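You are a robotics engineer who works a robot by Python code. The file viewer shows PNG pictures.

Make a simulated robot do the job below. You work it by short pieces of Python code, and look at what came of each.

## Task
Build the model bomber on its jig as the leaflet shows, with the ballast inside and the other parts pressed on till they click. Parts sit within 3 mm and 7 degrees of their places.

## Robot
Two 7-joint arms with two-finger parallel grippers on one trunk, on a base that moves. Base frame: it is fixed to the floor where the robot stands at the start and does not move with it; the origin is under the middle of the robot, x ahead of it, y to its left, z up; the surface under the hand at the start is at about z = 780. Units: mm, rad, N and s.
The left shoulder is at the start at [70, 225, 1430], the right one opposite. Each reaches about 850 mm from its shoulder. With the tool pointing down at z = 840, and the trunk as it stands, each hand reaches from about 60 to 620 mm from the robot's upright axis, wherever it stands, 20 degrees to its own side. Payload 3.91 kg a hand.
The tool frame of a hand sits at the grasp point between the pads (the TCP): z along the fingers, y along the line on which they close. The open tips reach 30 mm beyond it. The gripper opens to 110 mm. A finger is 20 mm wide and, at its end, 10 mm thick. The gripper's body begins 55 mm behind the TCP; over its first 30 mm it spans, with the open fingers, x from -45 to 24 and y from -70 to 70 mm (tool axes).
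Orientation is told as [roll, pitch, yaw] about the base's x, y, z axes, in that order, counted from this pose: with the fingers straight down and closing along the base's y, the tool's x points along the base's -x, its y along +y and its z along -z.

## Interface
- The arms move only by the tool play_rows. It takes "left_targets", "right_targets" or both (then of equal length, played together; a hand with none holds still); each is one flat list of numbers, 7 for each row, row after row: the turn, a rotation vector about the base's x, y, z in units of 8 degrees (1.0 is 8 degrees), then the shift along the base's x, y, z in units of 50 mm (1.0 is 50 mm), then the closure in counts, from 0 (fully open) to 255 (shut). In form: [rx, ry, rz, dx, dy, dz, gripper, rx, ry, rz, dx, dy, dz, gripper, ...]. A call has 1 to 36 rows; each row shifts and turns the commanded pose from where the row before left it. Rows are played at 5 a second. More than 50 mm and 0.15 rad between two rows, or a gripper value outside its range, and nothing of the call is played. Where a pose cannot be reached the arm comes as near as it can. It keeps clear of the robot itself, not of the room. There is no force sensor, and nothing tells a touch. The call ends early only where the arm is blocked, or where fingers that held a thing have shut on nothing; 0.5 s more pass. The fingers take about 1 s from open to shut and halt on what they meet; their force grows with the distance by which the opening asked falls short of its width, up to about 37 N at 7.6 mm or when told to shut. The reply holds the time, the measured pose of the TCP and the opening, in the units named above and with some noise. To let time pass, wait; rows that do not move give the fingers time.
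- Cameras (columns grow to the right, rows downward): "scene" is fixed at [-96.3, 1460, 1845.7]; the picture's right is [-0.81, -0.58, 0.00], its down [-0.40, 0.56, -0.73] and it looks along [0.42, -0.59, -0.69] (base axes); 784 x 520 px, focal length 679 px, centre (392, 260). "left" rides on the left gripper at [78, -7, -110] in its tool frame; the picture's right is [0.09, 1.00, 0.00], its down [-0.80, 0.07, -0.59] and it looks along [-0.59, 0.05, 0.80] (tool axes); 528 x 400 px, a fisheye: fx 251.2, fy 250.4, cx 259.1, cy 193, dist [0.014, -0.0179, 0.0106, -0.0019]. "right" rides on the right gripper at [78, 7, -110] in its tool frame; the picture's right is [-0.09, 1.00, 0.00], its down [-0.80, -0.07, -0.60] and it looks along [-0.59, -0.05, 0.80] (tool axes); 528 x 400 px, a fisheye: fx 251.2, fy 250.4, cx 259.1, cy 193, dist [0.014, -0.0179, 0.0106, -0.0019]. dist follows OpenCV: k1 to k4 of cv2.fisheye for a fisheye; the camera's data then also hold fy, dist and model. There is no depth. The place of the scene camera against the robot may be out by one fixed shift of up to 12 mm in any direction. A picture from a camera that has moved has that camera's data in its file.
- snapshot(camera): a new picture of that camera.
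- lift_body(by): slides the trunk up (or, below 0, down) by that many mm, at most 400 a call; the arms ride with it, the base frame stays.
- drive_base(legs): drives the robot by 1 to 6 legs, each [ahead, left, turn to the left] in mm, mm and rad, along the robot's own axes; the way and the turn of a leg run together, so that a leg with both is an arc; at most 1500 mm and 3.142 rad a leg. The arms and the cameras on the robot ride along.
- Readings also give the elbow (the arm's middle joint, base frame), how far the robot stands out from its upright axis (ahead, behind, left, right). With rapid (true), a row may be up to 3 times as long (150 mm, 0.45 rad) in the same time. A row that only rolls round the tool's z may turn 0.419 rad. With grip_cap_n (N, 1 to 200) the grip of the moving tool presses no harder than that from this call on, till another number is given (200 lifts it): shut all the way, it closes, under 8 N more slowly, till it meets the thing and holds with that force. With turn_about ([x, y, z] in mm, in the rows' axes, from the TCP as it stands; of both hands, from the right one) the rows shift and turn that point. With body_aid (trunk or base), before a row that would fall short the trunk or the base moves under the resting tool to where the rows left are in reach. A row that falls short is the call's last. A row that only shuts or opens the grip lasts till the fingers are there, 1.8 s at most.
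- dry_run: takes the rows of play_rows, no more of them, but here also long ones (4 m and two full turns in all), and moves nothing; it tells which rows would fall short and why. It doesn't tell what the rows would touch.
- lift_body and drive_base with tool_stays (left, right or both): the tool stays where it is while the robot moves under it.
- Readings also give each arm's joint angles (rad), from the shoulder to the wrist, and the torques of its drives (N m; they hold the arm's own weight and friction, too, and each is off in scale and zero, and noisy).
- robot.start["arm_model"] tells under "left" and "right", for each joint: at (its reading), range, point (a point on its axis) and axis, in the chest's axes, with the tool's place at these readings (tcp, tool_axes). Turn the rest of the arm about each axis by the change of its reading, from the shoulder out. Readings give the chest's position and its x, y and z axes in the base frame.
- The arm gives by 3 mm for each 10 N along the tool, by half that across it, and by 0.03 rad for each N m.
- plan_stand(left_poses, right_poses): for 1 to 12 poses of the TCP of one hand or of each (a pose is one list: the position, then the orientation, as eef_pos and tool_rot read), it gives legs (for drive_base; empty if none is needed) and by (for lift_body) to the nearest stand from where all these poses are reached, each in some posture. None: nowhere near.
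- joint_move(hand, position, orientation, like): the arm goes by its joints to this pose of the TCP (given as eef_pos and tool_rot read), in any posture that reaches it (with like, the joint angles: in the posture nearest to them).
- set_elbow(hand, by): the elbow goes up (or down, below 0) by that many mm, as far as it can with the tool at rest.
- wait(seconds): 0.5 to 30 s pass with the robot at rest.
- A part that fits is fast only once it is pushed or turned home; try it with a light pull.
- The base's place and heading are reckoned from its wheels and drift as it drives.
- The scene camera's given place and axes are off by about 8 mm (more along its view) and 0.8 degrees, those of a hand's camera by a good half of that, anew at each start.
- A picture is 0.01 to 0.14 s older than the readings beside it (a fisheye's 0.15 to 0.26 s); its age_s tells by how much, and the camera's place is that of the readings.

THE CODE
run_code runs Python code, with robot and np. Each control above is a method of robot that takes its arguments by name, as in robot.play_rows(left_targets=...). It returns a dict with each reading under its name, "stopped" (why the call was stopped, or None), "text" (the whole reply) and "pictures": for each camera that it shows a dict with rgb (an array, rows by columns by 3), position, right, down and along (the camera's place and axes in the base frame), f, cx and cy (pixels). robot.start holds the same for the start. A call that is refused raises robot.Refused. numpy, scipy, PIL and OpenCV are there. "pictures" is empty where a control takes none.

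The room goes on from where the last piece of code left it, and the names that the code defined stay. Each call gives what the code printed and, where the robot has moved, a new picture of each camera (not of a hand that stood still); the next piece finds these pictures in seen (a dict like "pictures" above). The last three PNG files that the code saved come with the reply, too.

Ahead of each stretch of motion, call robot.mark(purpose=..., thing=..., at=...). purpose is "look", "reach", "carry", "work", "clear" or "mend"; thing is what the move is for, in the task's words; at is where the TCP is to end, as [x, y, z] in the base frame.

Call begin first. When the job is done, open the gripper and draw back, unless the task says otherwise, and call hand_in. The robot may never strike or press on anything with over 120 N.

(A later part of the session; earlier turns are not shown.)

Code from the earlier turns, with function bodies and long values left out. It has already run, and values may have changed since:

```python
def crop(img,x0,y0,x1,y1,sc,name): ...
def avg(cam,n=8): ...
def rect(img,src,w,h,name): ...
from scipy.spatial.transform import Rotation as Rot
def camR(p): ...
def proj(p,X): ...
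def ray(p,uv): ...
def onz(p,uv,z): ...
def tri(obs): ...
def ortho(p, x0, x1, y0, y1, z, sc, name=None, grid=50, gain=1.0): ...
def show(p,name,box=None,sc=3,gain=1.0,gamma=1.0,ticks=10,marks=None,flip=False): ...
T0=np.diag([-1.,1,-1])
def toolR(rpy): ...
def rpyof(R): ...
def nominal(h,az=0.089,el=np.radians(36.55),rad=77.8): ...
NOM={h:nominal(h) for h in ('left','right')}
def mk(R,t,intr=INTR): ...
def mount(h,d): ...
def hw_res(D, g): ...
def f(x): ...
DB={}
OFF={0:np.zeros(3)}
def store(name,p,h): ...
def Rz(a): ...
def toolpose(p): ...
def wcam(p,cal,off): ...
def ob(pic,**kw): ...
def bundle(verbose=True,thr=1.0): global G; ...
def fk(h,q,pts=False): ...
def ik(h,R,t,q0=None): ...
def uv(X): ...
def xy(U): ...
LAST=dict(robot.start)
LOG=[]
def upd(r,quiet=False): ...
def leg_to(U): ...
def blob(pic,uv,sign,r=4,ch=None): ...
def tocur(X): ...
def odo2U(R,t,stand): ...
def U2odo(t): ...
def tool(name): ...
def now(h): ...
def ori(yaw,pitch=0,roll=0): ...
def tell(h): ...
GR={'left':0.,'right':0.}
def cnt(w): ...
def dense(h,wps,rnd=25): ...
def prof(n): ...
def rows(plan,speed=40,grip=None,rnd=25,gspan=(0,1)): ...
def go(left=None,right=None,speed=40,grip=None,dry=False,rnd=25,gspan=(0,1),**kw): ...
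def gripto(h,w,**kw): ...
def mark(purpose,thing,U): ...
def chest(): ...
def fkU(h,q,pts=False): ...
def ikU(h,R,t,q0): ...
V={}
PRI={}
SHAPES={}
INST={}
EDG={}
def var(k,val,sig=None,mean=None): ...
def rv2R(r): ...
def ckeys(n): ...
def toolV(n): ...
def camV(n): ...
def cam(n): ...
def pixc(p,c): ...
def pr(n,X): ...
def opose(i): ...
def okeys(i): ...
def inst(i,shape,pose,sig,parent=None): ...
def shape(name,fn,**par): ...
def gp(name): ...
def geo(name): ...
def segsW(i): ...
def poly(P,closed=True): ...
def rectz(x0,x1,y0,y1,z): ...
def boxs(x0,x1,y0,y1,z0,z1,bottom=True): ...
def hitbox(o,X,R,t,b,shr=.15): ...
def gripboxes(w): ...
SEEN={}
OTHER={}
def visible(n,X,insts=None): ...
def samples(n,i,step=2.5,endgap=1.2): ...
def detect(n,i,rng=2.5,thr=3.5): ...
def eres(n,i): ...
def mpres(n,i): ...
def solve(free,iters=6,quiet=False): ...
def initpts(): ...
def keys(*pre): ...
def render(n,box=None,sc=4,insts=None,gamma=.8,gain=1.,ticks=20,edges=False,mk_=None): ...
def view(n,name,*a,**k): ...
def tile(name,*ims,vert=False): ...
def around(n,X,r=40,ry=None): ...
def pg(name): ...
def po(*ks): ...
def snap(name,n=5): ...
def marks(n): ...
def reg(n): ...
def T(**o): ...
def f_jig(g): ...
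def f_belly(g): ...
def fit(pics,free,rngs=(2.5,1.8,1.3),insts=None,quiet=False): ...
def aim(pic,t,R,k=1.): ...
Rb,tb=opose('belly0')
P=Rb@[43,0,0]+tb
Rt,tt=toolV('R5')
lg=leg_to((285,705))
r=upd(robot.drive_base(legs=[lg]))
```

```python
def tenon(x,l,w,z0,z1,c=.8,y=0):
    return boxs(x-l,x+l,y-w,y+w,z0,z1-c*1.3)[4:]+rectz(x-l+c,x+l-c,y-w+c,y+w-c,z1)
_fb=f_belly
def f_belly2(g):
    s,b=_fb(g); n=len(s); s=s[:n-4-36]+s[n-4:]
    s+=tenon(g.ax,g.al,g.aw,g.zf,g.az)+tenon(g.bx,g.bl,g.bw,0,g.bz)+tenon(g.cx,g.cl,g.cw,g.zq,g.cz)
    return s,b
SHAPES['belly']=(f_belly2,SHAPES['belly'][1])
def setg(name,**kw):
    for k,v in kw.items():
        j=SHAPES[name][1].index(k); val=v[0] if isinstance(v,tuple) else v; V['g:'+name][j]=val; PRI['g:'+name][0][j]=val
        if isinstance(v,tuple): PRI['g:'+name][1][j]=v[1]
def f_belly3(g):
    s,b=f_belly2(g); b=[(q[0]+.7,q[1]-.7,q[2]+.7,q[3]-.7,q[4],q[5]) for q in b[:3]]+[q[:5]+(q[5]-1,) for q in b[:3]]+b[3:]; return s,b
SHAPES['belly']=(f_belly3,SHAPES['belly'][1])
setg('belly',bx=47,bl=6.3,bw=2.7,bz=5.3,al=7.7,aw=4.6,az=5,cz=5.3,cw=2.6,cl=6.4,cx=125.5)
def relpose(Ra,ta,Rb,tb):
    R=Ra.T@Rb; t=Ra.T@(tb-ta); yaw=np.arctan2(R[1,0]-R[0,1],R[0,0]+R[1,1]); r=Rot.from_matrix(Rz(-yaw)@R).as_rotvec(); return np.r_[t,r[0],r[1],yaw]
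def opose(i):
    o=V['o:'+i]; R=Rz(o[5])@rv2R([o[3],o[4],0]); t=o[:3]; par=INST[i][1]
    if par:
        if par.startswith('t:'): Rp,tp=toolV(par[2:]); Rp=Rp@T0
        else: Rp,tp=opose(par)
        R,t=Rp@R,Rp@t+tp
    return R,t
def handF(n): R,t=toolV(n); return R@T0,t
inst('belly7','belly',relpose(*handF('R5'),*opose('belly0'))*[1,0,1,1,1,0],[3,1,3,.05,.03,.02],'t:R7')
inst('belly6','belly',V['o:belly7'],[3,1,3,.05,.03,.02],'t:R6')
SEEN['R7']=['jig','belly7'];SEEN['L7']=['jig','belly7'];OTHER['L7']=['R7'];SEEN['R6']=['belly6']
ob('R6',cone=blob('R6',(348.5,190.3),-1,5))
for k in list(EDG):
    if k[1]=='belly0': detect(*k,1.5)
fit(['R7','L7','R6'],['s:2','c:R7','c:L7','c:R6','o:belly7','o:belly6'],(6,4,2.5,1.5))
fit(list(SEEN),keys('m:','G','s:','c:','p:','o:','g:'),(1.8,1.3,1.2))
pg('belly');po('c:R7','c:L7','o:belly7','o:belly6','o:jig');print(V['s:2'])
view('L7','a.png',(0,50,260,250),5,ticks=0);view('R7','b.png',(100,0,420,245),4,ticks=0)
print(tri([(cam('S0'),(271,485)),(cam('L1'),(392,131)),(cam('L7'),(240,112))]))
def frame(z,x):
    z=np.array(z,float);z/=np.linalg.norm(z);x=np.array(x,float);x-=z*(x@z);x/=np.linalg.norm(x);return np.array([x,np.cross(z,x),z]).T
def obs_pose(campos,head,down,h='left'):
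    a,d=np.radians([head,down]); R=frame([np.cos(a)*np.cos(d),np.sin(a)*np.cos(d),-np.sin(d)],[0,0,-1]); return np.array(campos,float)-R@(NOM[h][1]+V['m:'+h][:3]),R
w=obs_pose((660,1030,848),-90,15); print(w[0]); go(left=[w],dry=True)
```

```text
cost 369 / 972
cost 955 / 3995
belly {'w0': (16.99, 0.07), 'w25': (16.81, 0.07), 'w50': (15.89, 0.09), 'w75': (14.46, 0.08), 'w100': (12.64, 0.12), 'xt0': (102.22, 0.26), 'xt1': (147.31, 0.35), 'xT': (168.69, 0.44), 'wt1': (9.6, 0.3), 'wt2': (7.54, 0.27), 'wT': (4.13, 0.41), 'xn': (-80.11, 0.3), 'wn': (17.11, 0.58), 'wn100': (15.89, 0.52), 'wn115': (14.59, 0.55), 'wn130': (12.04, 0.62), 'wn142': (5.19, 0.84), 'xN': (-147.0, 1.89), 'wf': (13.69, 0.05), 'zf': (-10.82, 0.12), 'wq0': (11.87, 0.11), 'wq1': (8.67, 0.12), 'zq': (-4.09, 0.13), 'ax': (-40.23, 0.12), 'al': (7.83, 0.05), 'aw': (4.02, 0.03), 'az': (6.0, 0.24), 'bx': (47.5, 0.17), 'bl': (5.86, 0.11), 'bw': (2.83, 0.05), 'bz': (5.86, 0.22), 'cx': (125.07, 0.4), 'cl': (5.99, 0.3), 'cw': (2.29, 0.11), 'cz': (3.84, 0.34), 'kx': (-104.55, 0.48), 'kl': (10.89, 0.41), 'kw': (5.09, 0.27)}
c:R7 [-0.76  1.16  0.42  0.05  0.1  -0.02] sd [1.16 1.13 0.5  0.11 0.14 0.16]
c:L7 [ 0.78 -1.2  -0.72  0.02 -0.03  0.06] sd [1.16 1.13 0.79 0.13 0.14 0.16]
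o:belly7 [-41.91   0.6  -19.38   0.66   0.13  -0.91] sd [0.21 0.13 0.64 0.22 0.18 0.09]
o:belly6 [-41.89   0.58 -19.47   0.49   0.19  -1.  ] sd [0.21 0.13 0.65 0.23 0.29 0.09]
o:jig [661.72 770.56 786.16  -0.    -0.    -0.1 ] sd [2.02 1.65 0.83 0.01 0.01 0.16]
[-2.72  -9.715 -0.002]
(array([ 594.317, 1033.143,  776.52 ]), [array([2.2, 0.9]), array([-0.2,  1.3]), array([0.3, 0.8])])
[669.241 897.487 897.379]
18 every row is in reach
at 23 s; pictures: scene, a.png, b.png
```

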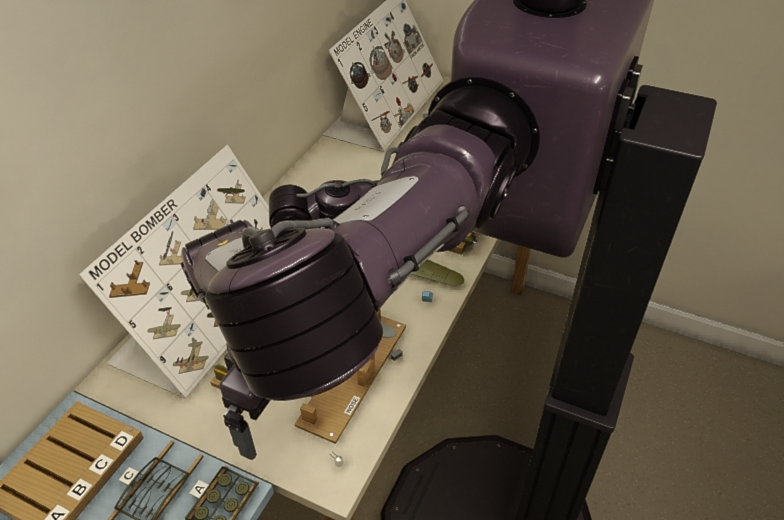

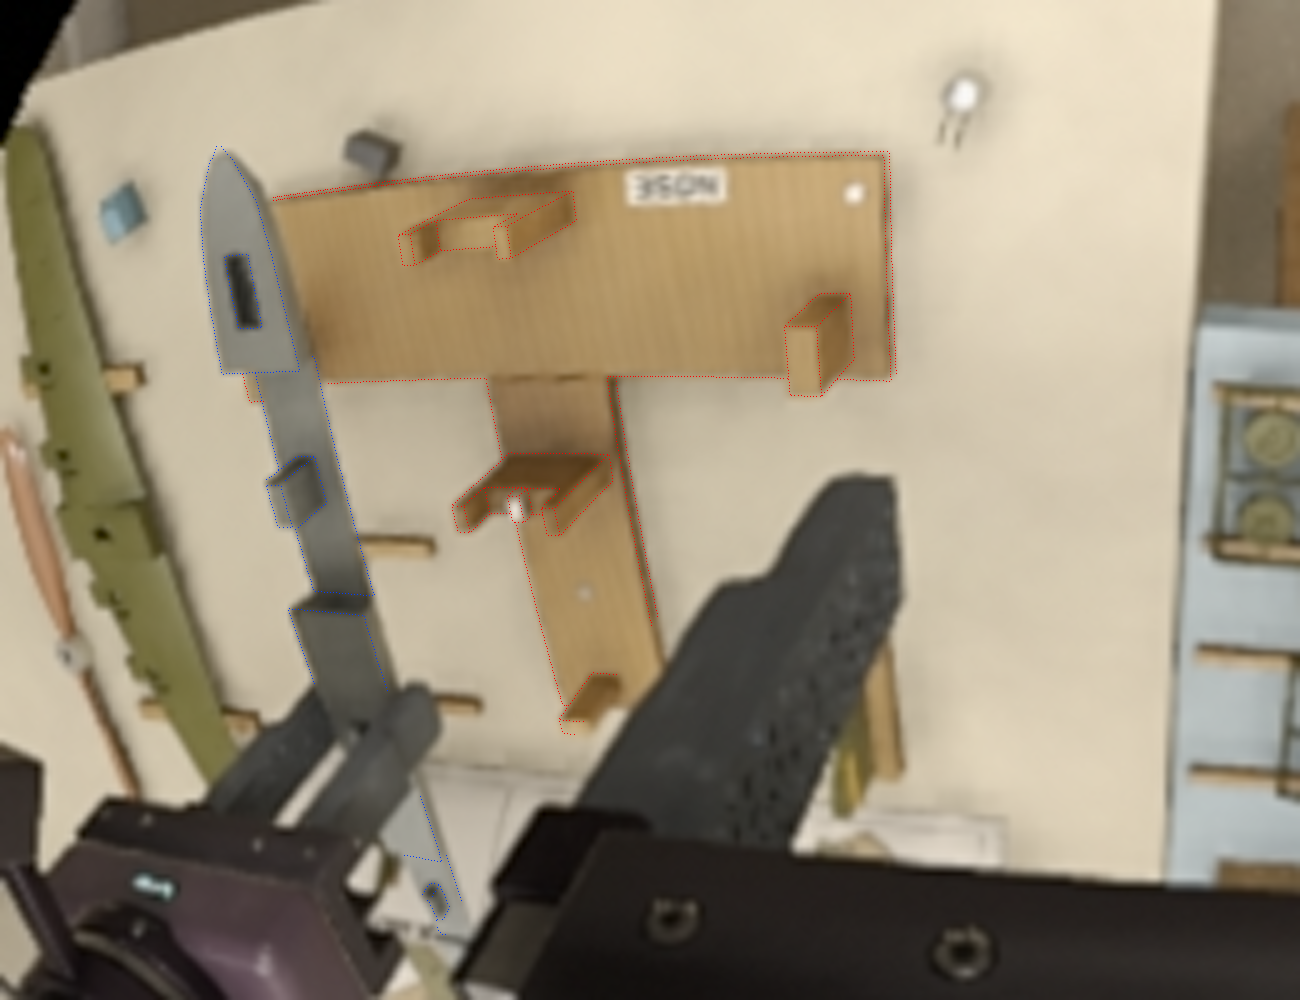

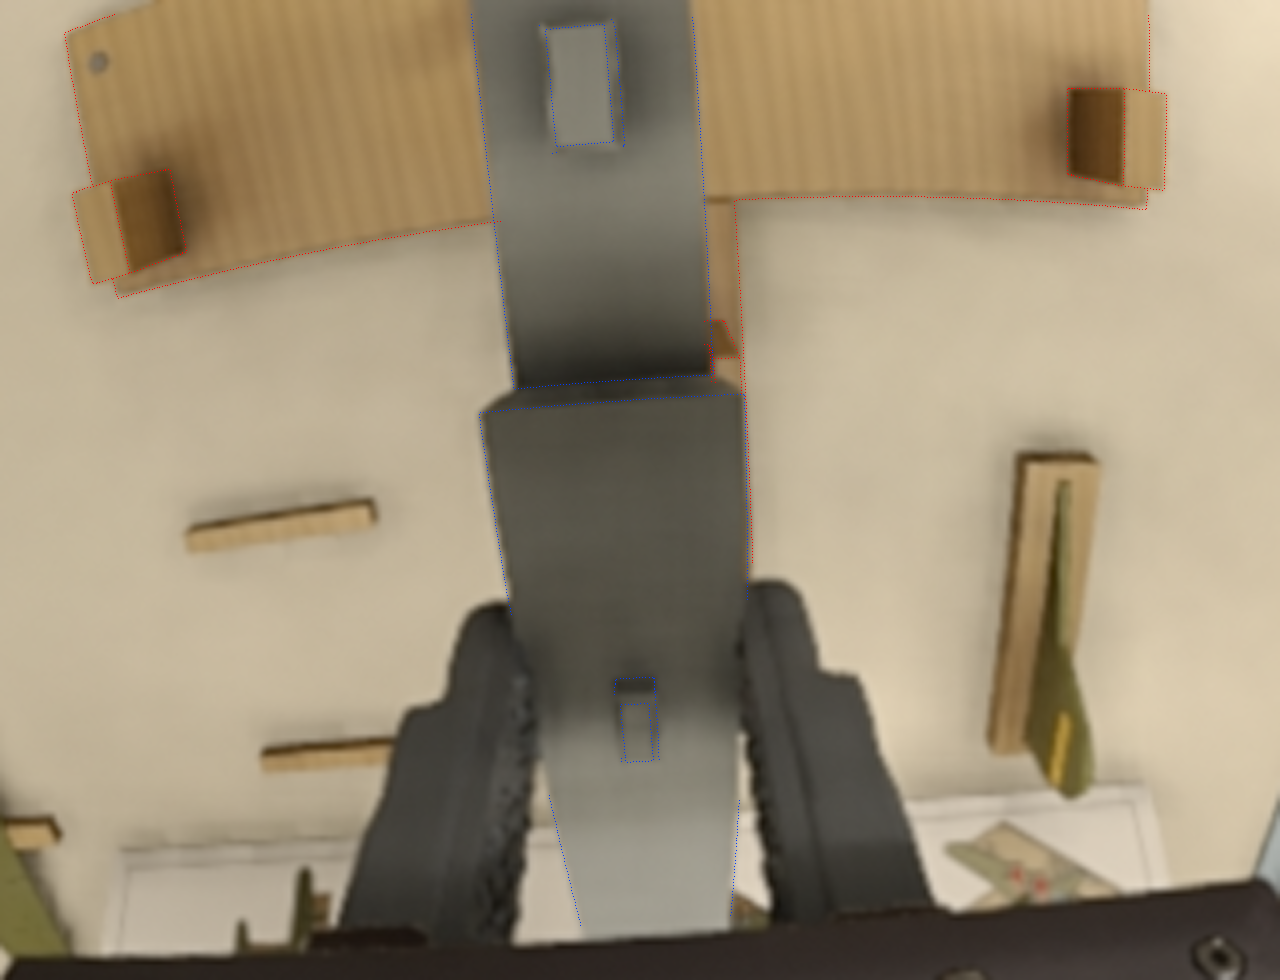

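```python
def settle(): upd(robot.wait(seconds=.5))
wr=[((683,775,965),ori(0,0,22))]
go(left=[w],right=wr,dry=True)
mark('look','socket under the belly and the pin of the jig',w[0])
go(left=[w],right=wr); settle()
snap('L8');snap('R8')
def held(n,shape_,prev,sig=(.5,.3,.5,.01,.01,.004)):
    i=shape_+n[1:]; inst(i,shape_,V['o:'+prev],sig,'t:'+n); return i
i=held('R8','belly','belly7'); SEEN['R8']=['jig',i];SEEN['L8']=['jig',i];OTHER['L8']=['R8'];OTHER['R8']=['L8']
view('L8','a.png',(90,0,430,230),4.5,ticks=20,gamma=.6)
view('L8','b.png',(220,140,310,210),14,ticks=5,gamma=.5,insts=[])
```

```text
18 every row is in reach
left U pos [667.8  896.26 898.54] rpy [ -0.27 -75.21 -89.76] w 109.9 q [0.599, 0.752, -1.457, 0.909, -0.611, 1.14, 0.075] tau [11.12, 5.66, 5.15, 0.92, 0.28, 0.83, 0.02]
right U pos [677.33 768.13 960.47] rpy [ 1.28 -0.37 -0.1 ] w 30.0 q [0.134, -0.126, -0.75, 1.468, 0.195, -1.628, 0.569] tau [9.92, -7.91, 0.34, 9.15, -0.08, -0.01, -0.03]
at 28 s; pictures: scene, left, a.png, b.png
```

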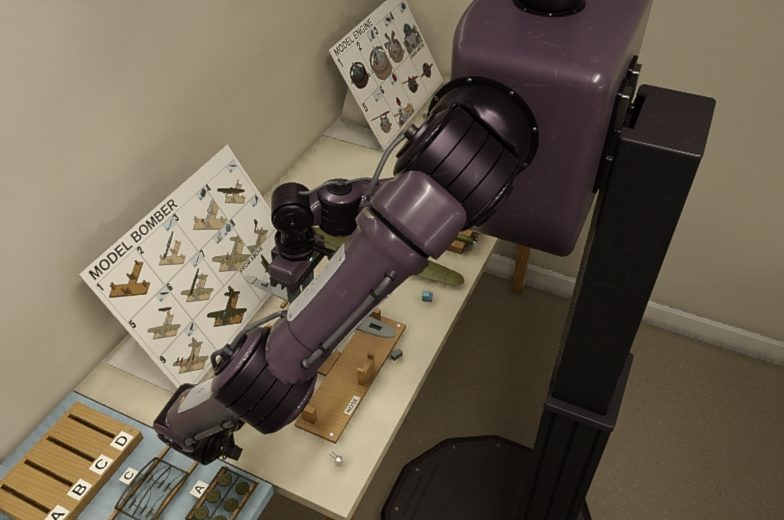

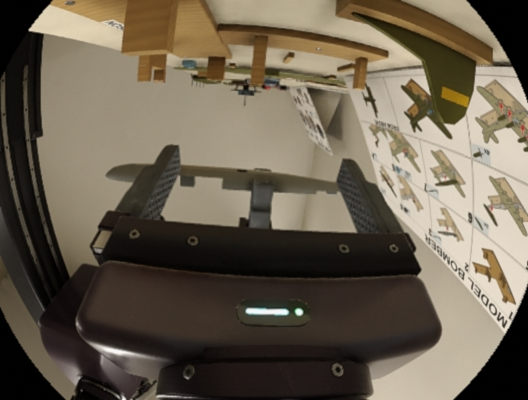

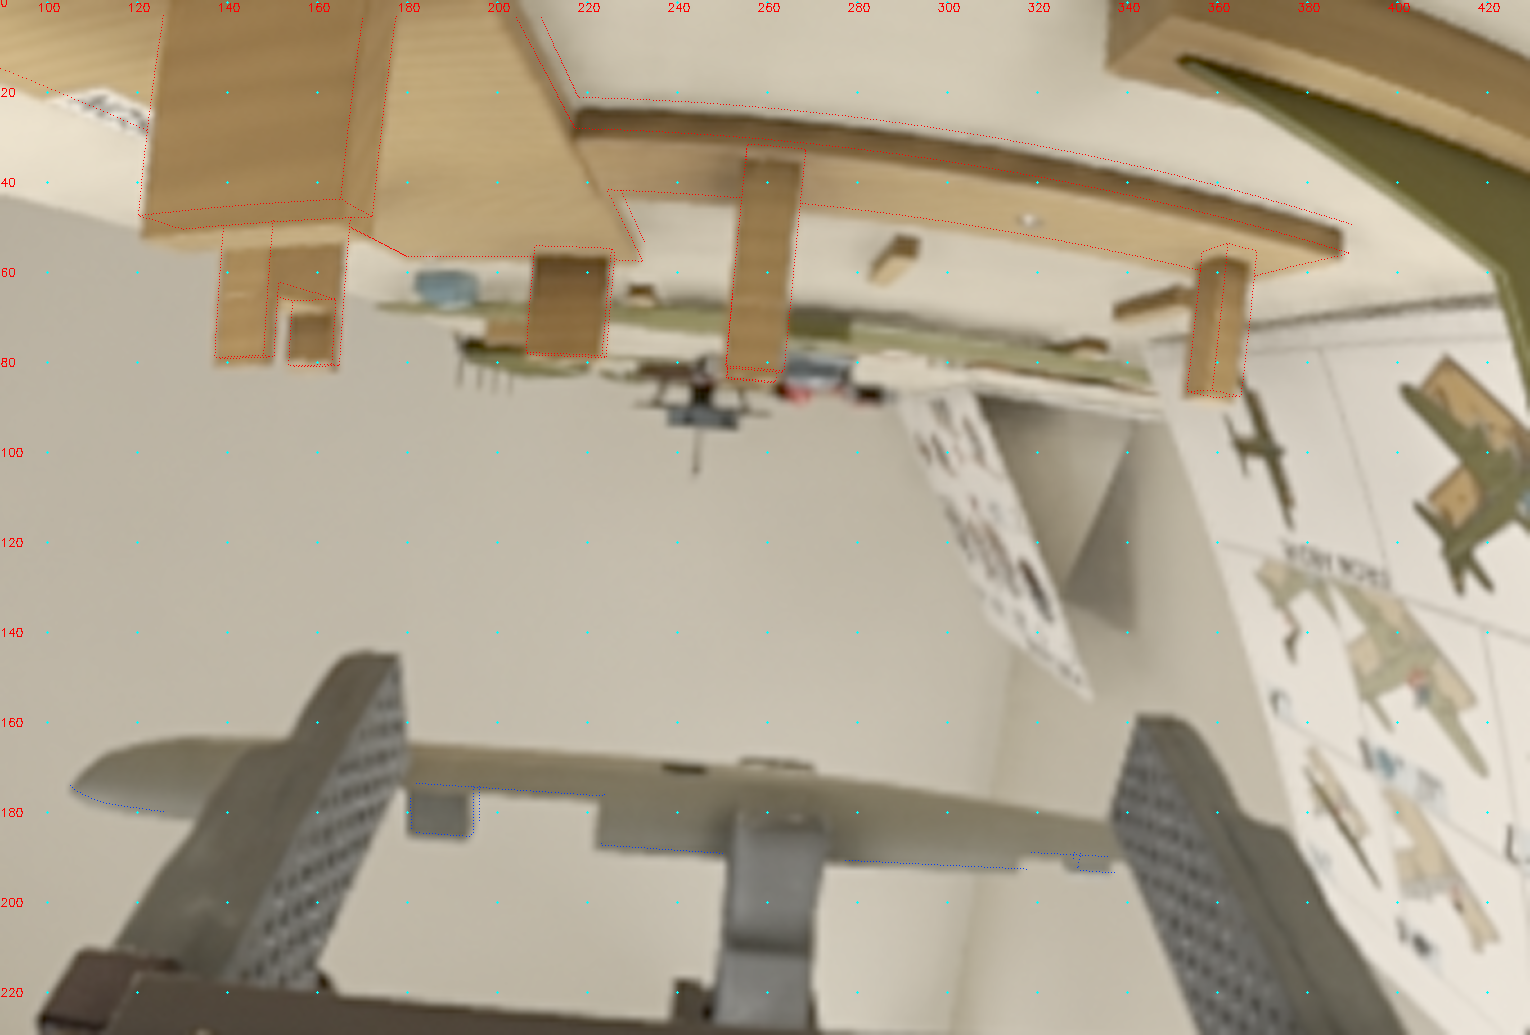

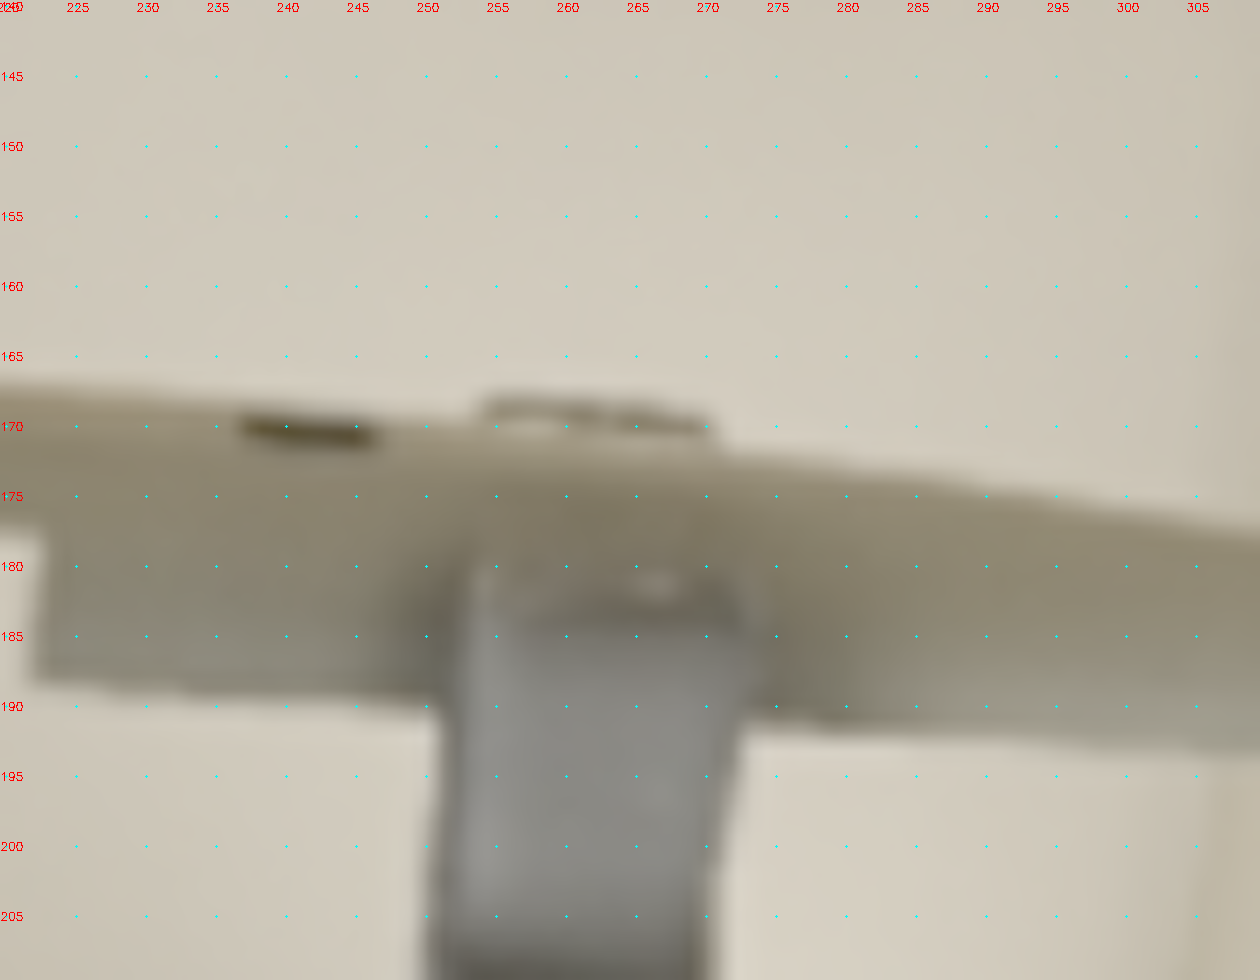

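```python
print({k:v for k,v in LOG[-2].items() if 'cam' not in k}); print(LAST['text'])
print(rows({'right':wr},40)['right'])
fit(['L8','R8'],['c:L8','c:R8','o:belly8'],(5,3,2,1.5))
fit(list(SEEN),keys('m:','G','s:','c:','p:','o:','g:'),(1.8,1.3,1.2))
pg('jig');pg('belly');po('c:L8','c:R8','o:belly8','o:jig',*keys('m:'))
def onplane(n,px,i,axis,val):
    R,t=opose(i) if isinstance(i,str) else i; c=cam(n); o=(c['position']-t)@R; d=ray(c,px)@R; return o+d*(val-o[axis])/d[axis]
for px in ((236.6,170),(246.4,171),(230,167.4),(180,164.5)): print(onplane('L8',px,'belly8',1,0))
print(onplane('L8',(221.8,188.3),'belly8',1,17))
view('L8','a.png',(90,0,430,230),4.5,ticks=0,gamma=.8)
```

```text
{'stopped': None, 'time': 27.7, 'left_eef_pos': [493.8, 1014.3, 900.3], 'left_tool_rot': [-0.006, -1.314, -1.379], 'left_gripper_width': 109.9, 'left_joint angles': [0.599, 0.752, -1.457, 0.909, -0.611, 1.14, 0.075], 'left_joint torques': [11.12, 5.66, 5.15, 0.92, 0.28, 0.83, 0.02], 'left_elbow': [268.7, 1192.0, 1240.4], 'right_eef_pos': [525.8, 890.0, 961.1], 'right_tool_rot': [0.023, -0.006, 0.186], 'right_gripper_width': 30.0, 'right_joint angles': [0.134, -0.126, -0.75, 1.468, 0.195, -1.628, 0.569], 'right_joint torques': [9.92, -7.91, 0.34, 9.15, -0.08, -0.01, -0.03], 'right_elbow': [302.5, 600.6, 1144.5], "left joints allow a turn about the tool's z of": [4.712, -3.665], "right joints allow a turn about the tool's z of": [0.0, -0.524], 'trunk travel left (down, up)': [-930.0, 10.0], 'robot x, y, heading': [147.8, 747.2, 0.194], 'stands out': [461.0, 265.0, 485.0, 284.0], 'chest position': [150.1, 751.6, 1433.6], 'chest axes': [[0.9823, 0.1872, -0.0031], [-0.1872, 0.9823, -0.0019], [0.0026, 0.0024, 1.0]]}
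time: 28.2
left_eef_pos: [494.0, 1014.2, 900.3]
left_tool_rot: [-0.007, -1.313, -1.378]
left_gripper_width: 109.9
left_joint angles: [0.599, 0.752, -1.459, 0.909, -0.611, 1.14, 0.075]
left_joint torques: [11.24, 5.58, 5.36, 1.15, 0.33, 0.83, -0.03]
left_elbow: [268.8, 1191.4, 1243.8]
right_eef_pos: [526.8, 890.0, 961.7]
right_tool_rot: [0.023, -0.006, 0.186]
right_gripper_width: 30.0
right_joint angles: [0.134, -0.126, -0.75, 1.468, 0.195, -1.628, 0.569]
right_joint torques: [9.87, -7.67, 0.32, 9.39, -0.04, -0.03, -0.02]
right_elbow: [302.5, 600.6, 1144.5]
trunk travel left (down, up): [-930.0, 10.0]
robot x, y, heading: [147.8, 747.2, 0.194]
stands out: [461.0, 265.0, 484.0, 284.0]
chest position: [150.2, 751.6, 1433.6]
chest axes: [[0.9823, 0.1872, -0.0032], [-0.1872, 0.9823, -0.0019], [0.0028, 0.0024, 1.0]]
[[  0.37    0.076   0.003   0.012   0.023   0.013 255.   ]
 [  0.898   0.185   0.007   0.029   0.055   0.032 255.   ]
 [  0.898   0.185   0.007   0.029   0.055   0.032 255.   ]
 [  0.37    0.076   0.003   0.012   0.023   0.013 255.   ]]
cost 316 / 854
cost 1157 / 4820
jig {'x0': (-124.17, 0.22), 'x1': (-39.85, 0.1), 'x2': (123.88, 0.28), 'W': (149.01, 0.24), 'w': (29.66, 0.07), 'th': (7.33, 0.09), 'xf': (-109.23, 0.2), 'ct': (5.91, 0.04), 'fi': (18.59, 0.17), 'fo': (24.66, 0.14), 'zf': (31.02, 0.21), 'ri': (18.93, 0.16), 'ro': (24.7, 0.12), 'zr': (30.92, 0.27), 'ze': (47.06, 0.15), 'tx0': (103.76, 0.21), 'tx1': (111.48, 0.24), 'tw': (7.62, 0.17), 'tz': (35.33, 0.23), 'px0': (-73.41, 0.16), 'px1': (-47.9, 0.11), 'py0': (123.51, 0.21), 'py1': (135.18, 0.23), 'pz': (36.72, 0.11), 'kl': (5.63, 0.31), 'kw': (2.75, 0.24), 'kz': (38.09, 0.44)}
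belly {'w0': (16.96, 0.06), 'w25': (16.76, 0.05), 'w50': (15.9, 0.08), 'w75': (14.42, 0.07), 'w100': (12.61, 0.11), 'xt0': (102.12, 0.25), 'xt1': (147.16, 0.33), 'xT': (168.54, 0.42), 'wt1': (9.59, 0.3), 'wt2': (7.5, 0.27), 'wT': (4.11, 0.41), 'xn': (-80.05, 0.29), 'wn': (17.04, 0.58), 'wn100': (15.78, 0.51), 'wn115': (14.52, 0.51), 'wn130': (12.02, 0.58), 'wn142': (5.21, 0.8), 'xN': (-147.08, 1.86), 'wf': (13.66, 0.04), 'zf': (-10.83, 0.1), 'wq0': (11.86, 0.11), 'wq1': (8.65, 0.12), 'zq': (-4.07, 0.12), 'ax': (-40.21, 0.1), 'al': (7.83, 0.04), 'aw': (3.93, 0.03), 'az': (5.81, 0.2), 'bx': (47.44, 0.15), 'bl': (5.83, 0.11), 'bw': (2.83, 0.04), 'bz': (5.85, 0.21), 'cx': (125.4, 0.46), 'cl': (6.35, 0.37), 'cw': (2.22, 0.11), 'cz': (3.4, 0.28), 'kx': (-104.54, 0.48), 'kl': (10.89, 0.41), 'kw': (5.06, 0.26)}
c:L8 [ 0.19  0.97 -1.77 -0.18 -0.1   0.17] sd [0.82 0.85 0.54 0.1  0.09 0.13]
c:R8 [-0.83 -0.53  0.84 -0.01 -0.09 -0.1 ] sd [0.83 0.85 0.43 0.12 0.11 0.12]
o:belly8 [-41.98   0.6  -19.22   0.4    0.01  -0.98] sd [0.18 0.11 0.37 0.2  0.13 0.08]
o:jig [661.41 770.07 787.01   0.    -0.    -0.09] sd [1.99 1.62 0.59 0.01 0.01 0.16]
m:left [ 4.62 -2.32 -5.4  -0.17 -0.02 -0.23] sd [0.29 0.29 0.43 0.08 0.1  0.09]
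m:right [-1.37 -0.3   3.41 -0.22 -0.12 -0.11] sd [0.26 0.2  0.4  0.07 0.09 0.08]
m:scene [-2.12 -2.29 -7.02  0.41  0.06  0.41] sd [3.72 2.74 2.42 0.07 0.09 0.16]
[ 13.777   0.    -15.924]
[ 24.451   0.    -15.605]
[  6.463   0.    -18.348]
[-48.847   0.    -17.941]
[-0.101 17.    -0.392]
at 28 s; pictures: a.png
```

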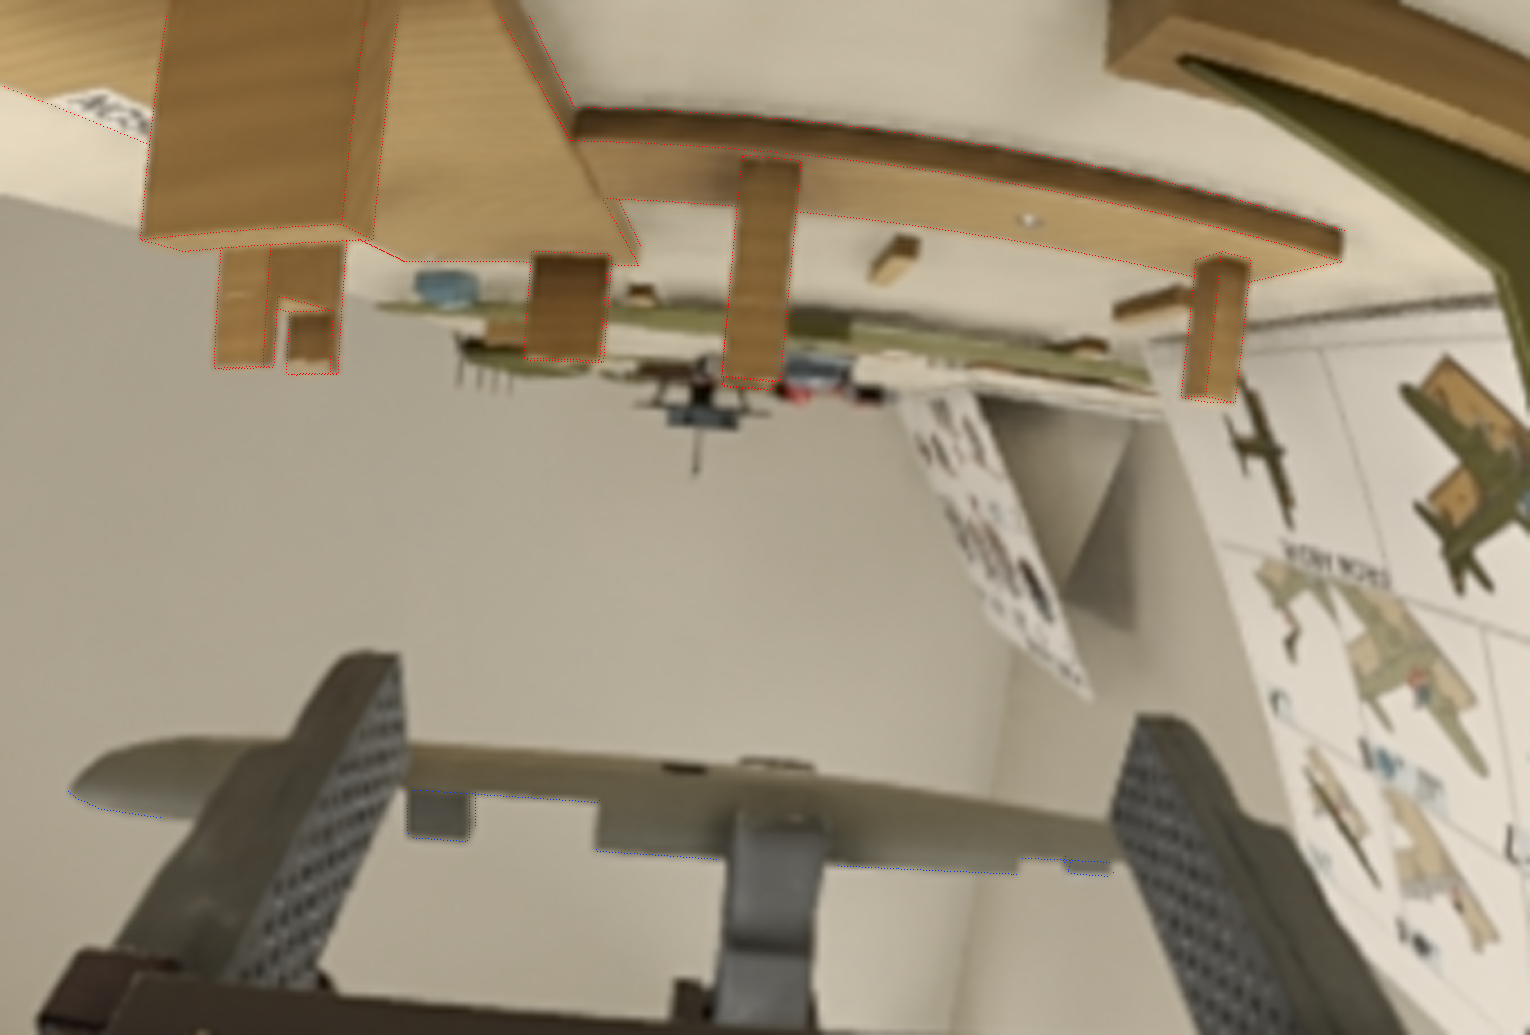

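```python
KNOWN=('time','left_','right_','trunk travel','robot x','stands out','chest ','left joints allow','right joints allow')
_upd=upd
def upd(r,quiet=False):
    for l in r['text'].split('\n'):
        if not l.startswith(KNOWN): print('NOTE',l)
    return _upd(r)
def injig(i): return relpose(*opose('jig'),*opose(i))
def pj(i,goal=None):
    v=injig(i); v=v-(0 if goal is None else np.array(goal,float)); print(i,'in jig' if goal is None else 'minus goal',np.round(v[:3],2),'deg',np.round(np.degrees(v[3:]),2)); return v
def place(n,i,goal,dz=0,dx=0,dy=0):
    Rj,tj=opose('jig'); g=np.array(goal,float); Rg=Rj@Rz(g[5])@rv2R([g[3],g[4],0]); tg=Rj@(g[:3]+[dx,dy,dz])+tj
    Ro,to=opose(i); Rt,tt=toolV(n); D=Rg@Ro.T
    return aim(n,tg+D@(tt-to),D@Rt)
GB=[-19.1,0,47,0,0,0]
w=place('R8','belly8',GB,11); print(w[0],np.degrees(rpyof(w[1])))
go(right=[w],dry=True)
mark('carry','lower fuselage (belly) to the jig',w[0]-[0,0,11])
go(right=[w],speed=25); settle()
def both(k,shape_,prev,hand='R',static=('jig',),rngs=(3,2,1.3),sig=(.5,.3,.5,.01,.01,.004)):
    L,R='L%d'%k,'R%d'%k; snap(L);snap(R); fr=['c:'+L,'c:'+R]
    for n in (L,R):
        pv=[m for m in DB if m[0]==n[0] and m!=n and m in SEEN][-1]
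        if np.linalg.norm(DB[pv]['position']-DB[n]['position'])<30: V['c:'+n]=V['c:'+pv].copy(); PRI['c:'+n]=(V['c:'+pv].copy(),np.array([.6,.6,.6,.002,.002,.002]))
    ii=[]
    if shape_: i=held(hand+str(k),shape_,prev,sig); ii=[i]; fr.append('o:'+i)
    SEEN[L]=list(static)+ii;SEEN[R]=list(static)+ii;OTHER[L]=[R];OTHER[R]=[L]
    fit([L,R],fr,rngs); po(*fr); return ii[0] if ii else None
i=both(9,'belly','belly8'); pj(i,GB); tell('right')
view('L9','a.png',(80,30,430,150),4.5,ticks=0);view('R9','b.png',(130,0,400,245),4,ticks=0)
```

```text
[685.119 770.811 863.387] [-0.39   0.088  0.987]
4 right hand would fall short: row 1, 2, 3, 4 (row 1: the arm would meet the robot's body; short by 13.0 mm and 0.0 rad; another posture of the arm reaches the last pose; with body_aid the robot looks for a place from which the rows are in reach)
NOTE right hand out of reach, approached as far as the arm can: row 2 (row 2: the arm would meet the robot's body; short by 6.0 mm and 0.0 rad)
right U pos [677.72 768.27 948.35] rpy [ 1.34 -0.43 -0.05] w 30.0 q [0.133, -0.131, -0.744, 1.433, 0.192, -1.593, 0.564] tau [9.58, -7.74, 0.43, 9.08, -0.18, 0.05, -0.05]
cost 236 / 853
c:L9 [ 0.22  0.86 -1.72 -0.19 -0.13  0.16] sd [0.08 0.11 0.06 0.03 0.03 0.03]
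c:R9 [-0.35 -0.8   1.25 -0.04 -0.04 -0.16] sd [0.18 0.23 0.14 0.07 0.07 0.03]
o:belly9 [-41.99   0.59 -19.17   0.44  -0.    -0.99] sd [0.05 0.03 0.12 0.19 0.09 0.03]
belly9 minus goal [-6.9  -1.48 96.09] deg [ 1.74 -0.43 -1.11]
right U pos [677.59 768.25 948.33] rpy [ 1.33 -0.42 -0.06] w 30.0 q [0.133, -0.131, -0.744, 1.433, 0.192, -1.595, 0.564] tau [9.89, -7.53, 0.13, 9.4, -0.05, -0.06, 0.02]
at 30 s; pictures: scene, right, a.png, b.png
```

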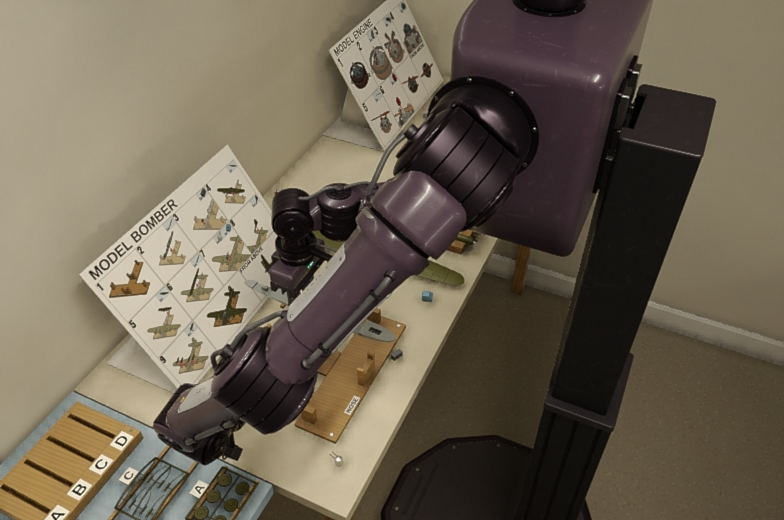

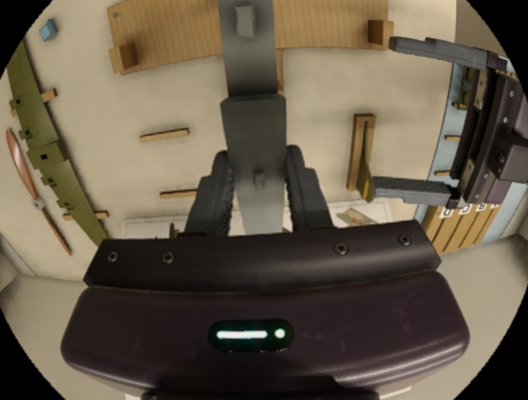

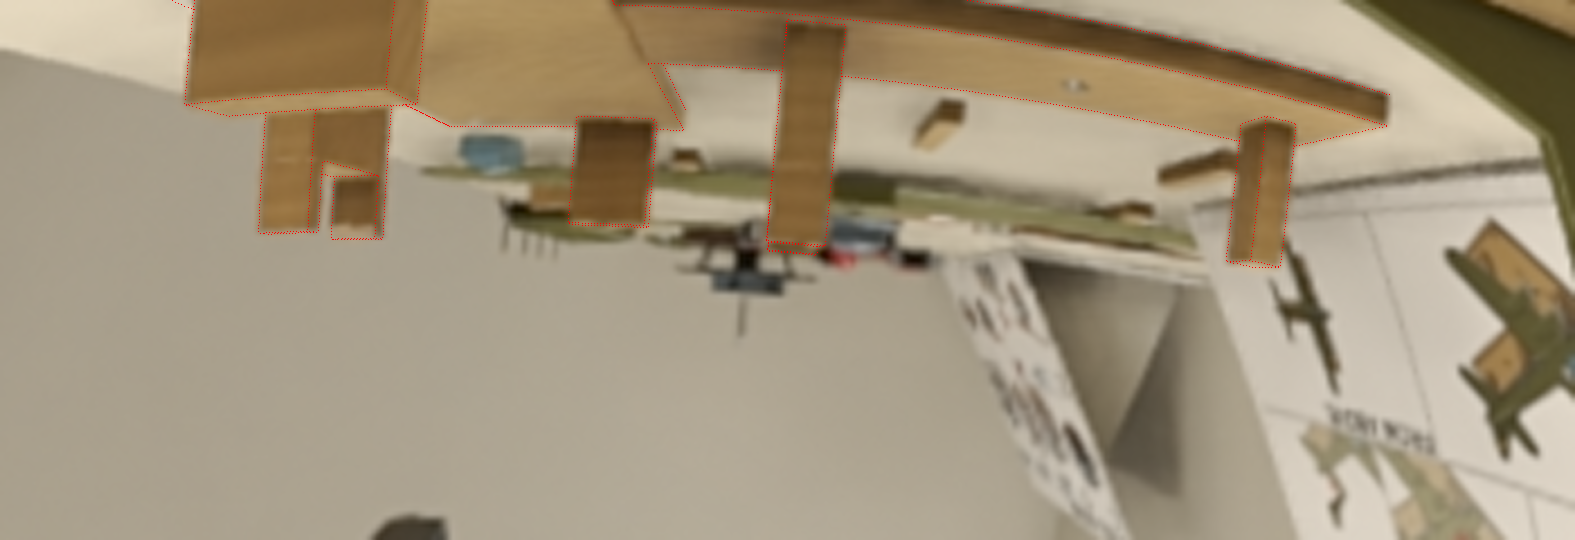

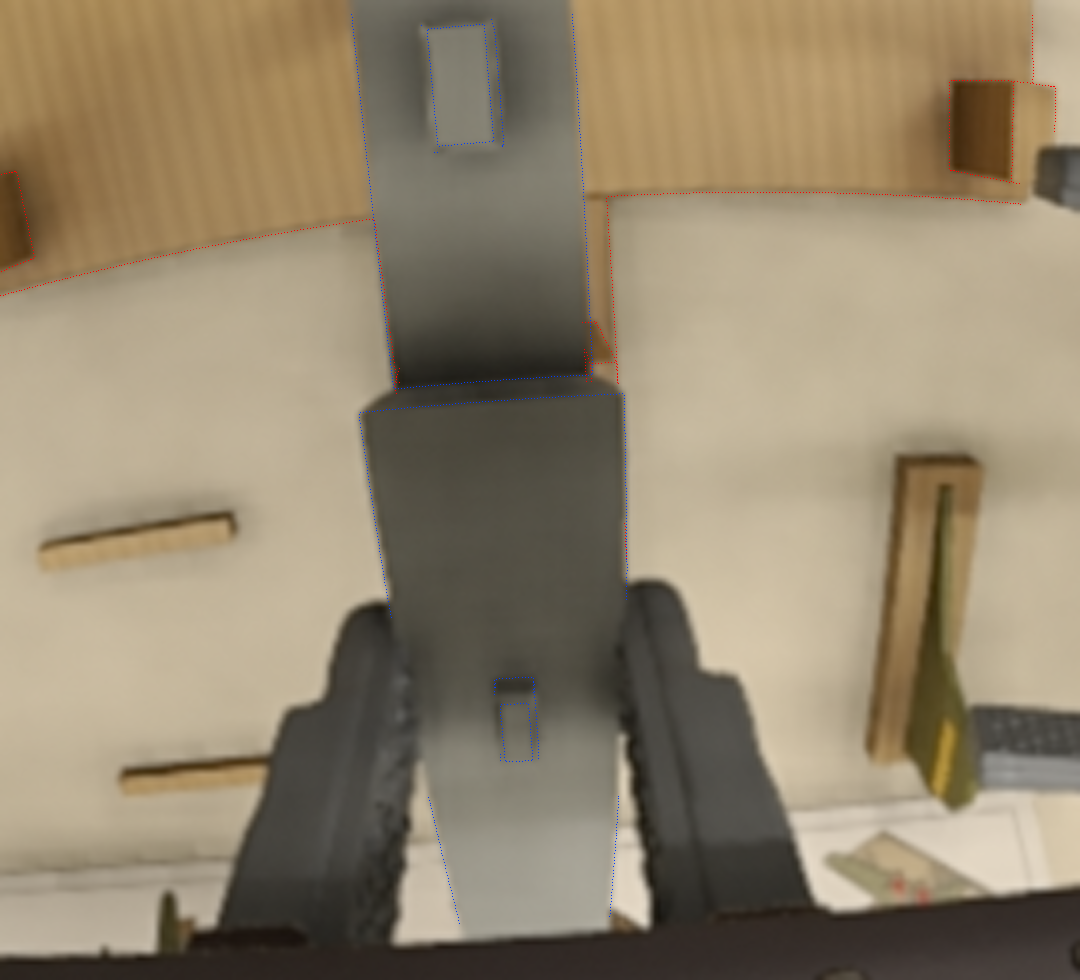

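```python
def go(left=None,right=None,speed=40,grip=None,dry=False,rnd=25,gspan=(0,1),**kw):
    plan={h:w for h,w in (('left',left),('right',right)) if w}
    out=rows(plan,speed,grip,rnd,gspan); n=len(next(iter(out.values())))
    for i in range(0,n,36):
        a={h+'_targets':v[i:i+36].ravel().tolist() for h,v in out.items()}
        tx=robot.dry_run(**a)['text']
        if dry: print(n,tx[:230]); return 'every row' in tx
        if 'every row' not in tx: raise RuntimeError(tx)
        r=upd(robot.play_rows(**a,**kw))
        if r['stopped']: break
    for h in plan: GR[h]=float(out[h][-1,6]); tell(h)
    if r['stopped']: raise RuntimeError(r['stopped'])
    return r
w=place('R9','belly9',GB,11)
Rl,tl=now('left')
go(right=[w],left=[(tl+[0,80,0],None)],dry=True)
for d in ([0,-5,0],[0,-10,0],[0,-20,0],[15,0,0]):
    print(d); go(right=[(w[0]+d,w[1])],dry=True,speed=25)
for d in ([0,-10,50],[0,-20,40],[15,0,50],[10,-10,40]):
    print(d); go(right=[(w[0]+d,w[1]),w],dry=True,speed=20)
go(right=[w],dry=True,speed=8)
```

```text
4 every row is in reach
[0, -5, 0]
6 every row is in reach
[0, -10, 0]
6 every row is in reach
[0, -20, 0]
6 every row is in reach
[15, 0, 0]
6 right hand would fall short: row 4 (row 4: the arm would meet the robot's body; short by 23.0 mm and 0.017 rad; another posture of the arm reaches the last pose; with body_aid the robot looks for a place from which the rows are in
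[0, -10, 50]
7 right hand would fall short: row 7 (row 7: the arm would meet the robot's body; short by 3.0 mm and 0.0 rad; another posture of the arm reaches the last pose; with body_aid the robot looks for a place from which the rows are in re
[0, -20, 40]
8 right hand would fall short: row 8 (row 8: the arm would meet the robot's body; short by 4.0 mm and 0.0 rad; another posture of the arm reaches the last pose; with body_aid the robot looks for a place from which the rows are in re
[15, 0, 50]
8 right hand would fall short: row 2, 3, 4 (row 2: the arm would meet the robot's body; short by 9.0 mm and 0.0 rad; another posture of the arm reaches the last pose; with body_aid the robot looks for a place from which the rows are
[10, -10, 40]
8 right hand would fall short: row 7 (row 7: the arm would meet the robot's body; short by 7.0 mm and 0.0 rad; another posture of the arm reaches the last pose; with body_aid the robot looks for a place from which the rows are in re
14 every row is in reach
at 30 s; pictures: scene
```

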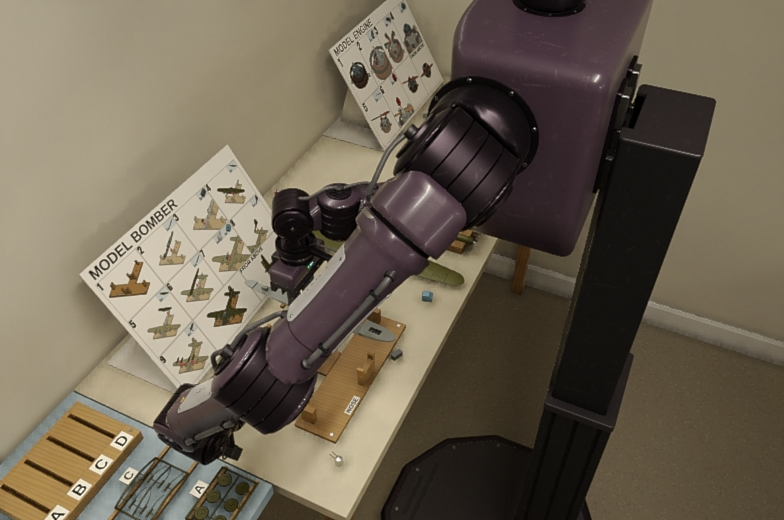

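```python
go(right=[w],speed=8); settle()
i=both(10,'belly','belly9'); pj(i,GB); tell('right'); print(LAST['right_elbow'])
view('L10','a.png',(80,30,430,150),4.5,ticks=0);view('R10','b.png',(130,0,400,245),4,ticks=0)
go(right=[place('R10',i,GB,8),place('R10',i,GB,-8)],dry=True,speed=4)
```

```text
NOTE right hand out of reach, approached as far as the arm can: row 13 (row 13: the arm would meet the robot's body; short by 4.0 mm and 0.0 rad)
right U pos [684.88 770.37 870.17] rpy [-0.44  0.14  0.8 ] w 30.0 q [0.246, -0.134, -0.723, 1.105, -0.297, -1.372, 1.009] tau [10.83, -7.01, 0.95, 9.09, -0.15, -0.18, 0.02]
cost 312 / 1016
c:L10 [ 0.23  1.05 -1.74 -0.22 -0.11  0.16] sd [0.08 0.11 0.06 0.03 0.03 0.03]
c:R10 [-1.05  0.08  1.07 -0.1  -0.15 -0.07] sd [0.08 0.08 0.1  0.04 0.06 0.02]
o:belly10 [-41.99   0.51 -18.94   0.73   0.05  -0.99] sd [0.05 0.03 0.09 0.17 0.07 0.04]
belly10 minus goal [-0.66 -0.08 18.28] deg [ 0.17  0.06 -0.15]
right U pos [684.7  770.16 870.14] rpy [-0.46  0.16  0.81] w 30.0 q [0.246, -0.134, -0.723, 1.107, -0.298, -1.372, 1.009] tau [11.36, -7.52, 0.87, 8.86, -0.08, -0.07, 0.0]
[331.7, 608.9, 1151.5]
10 every row is in reach
at 34 s; pictures: scene, right, a.png, b.png
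```

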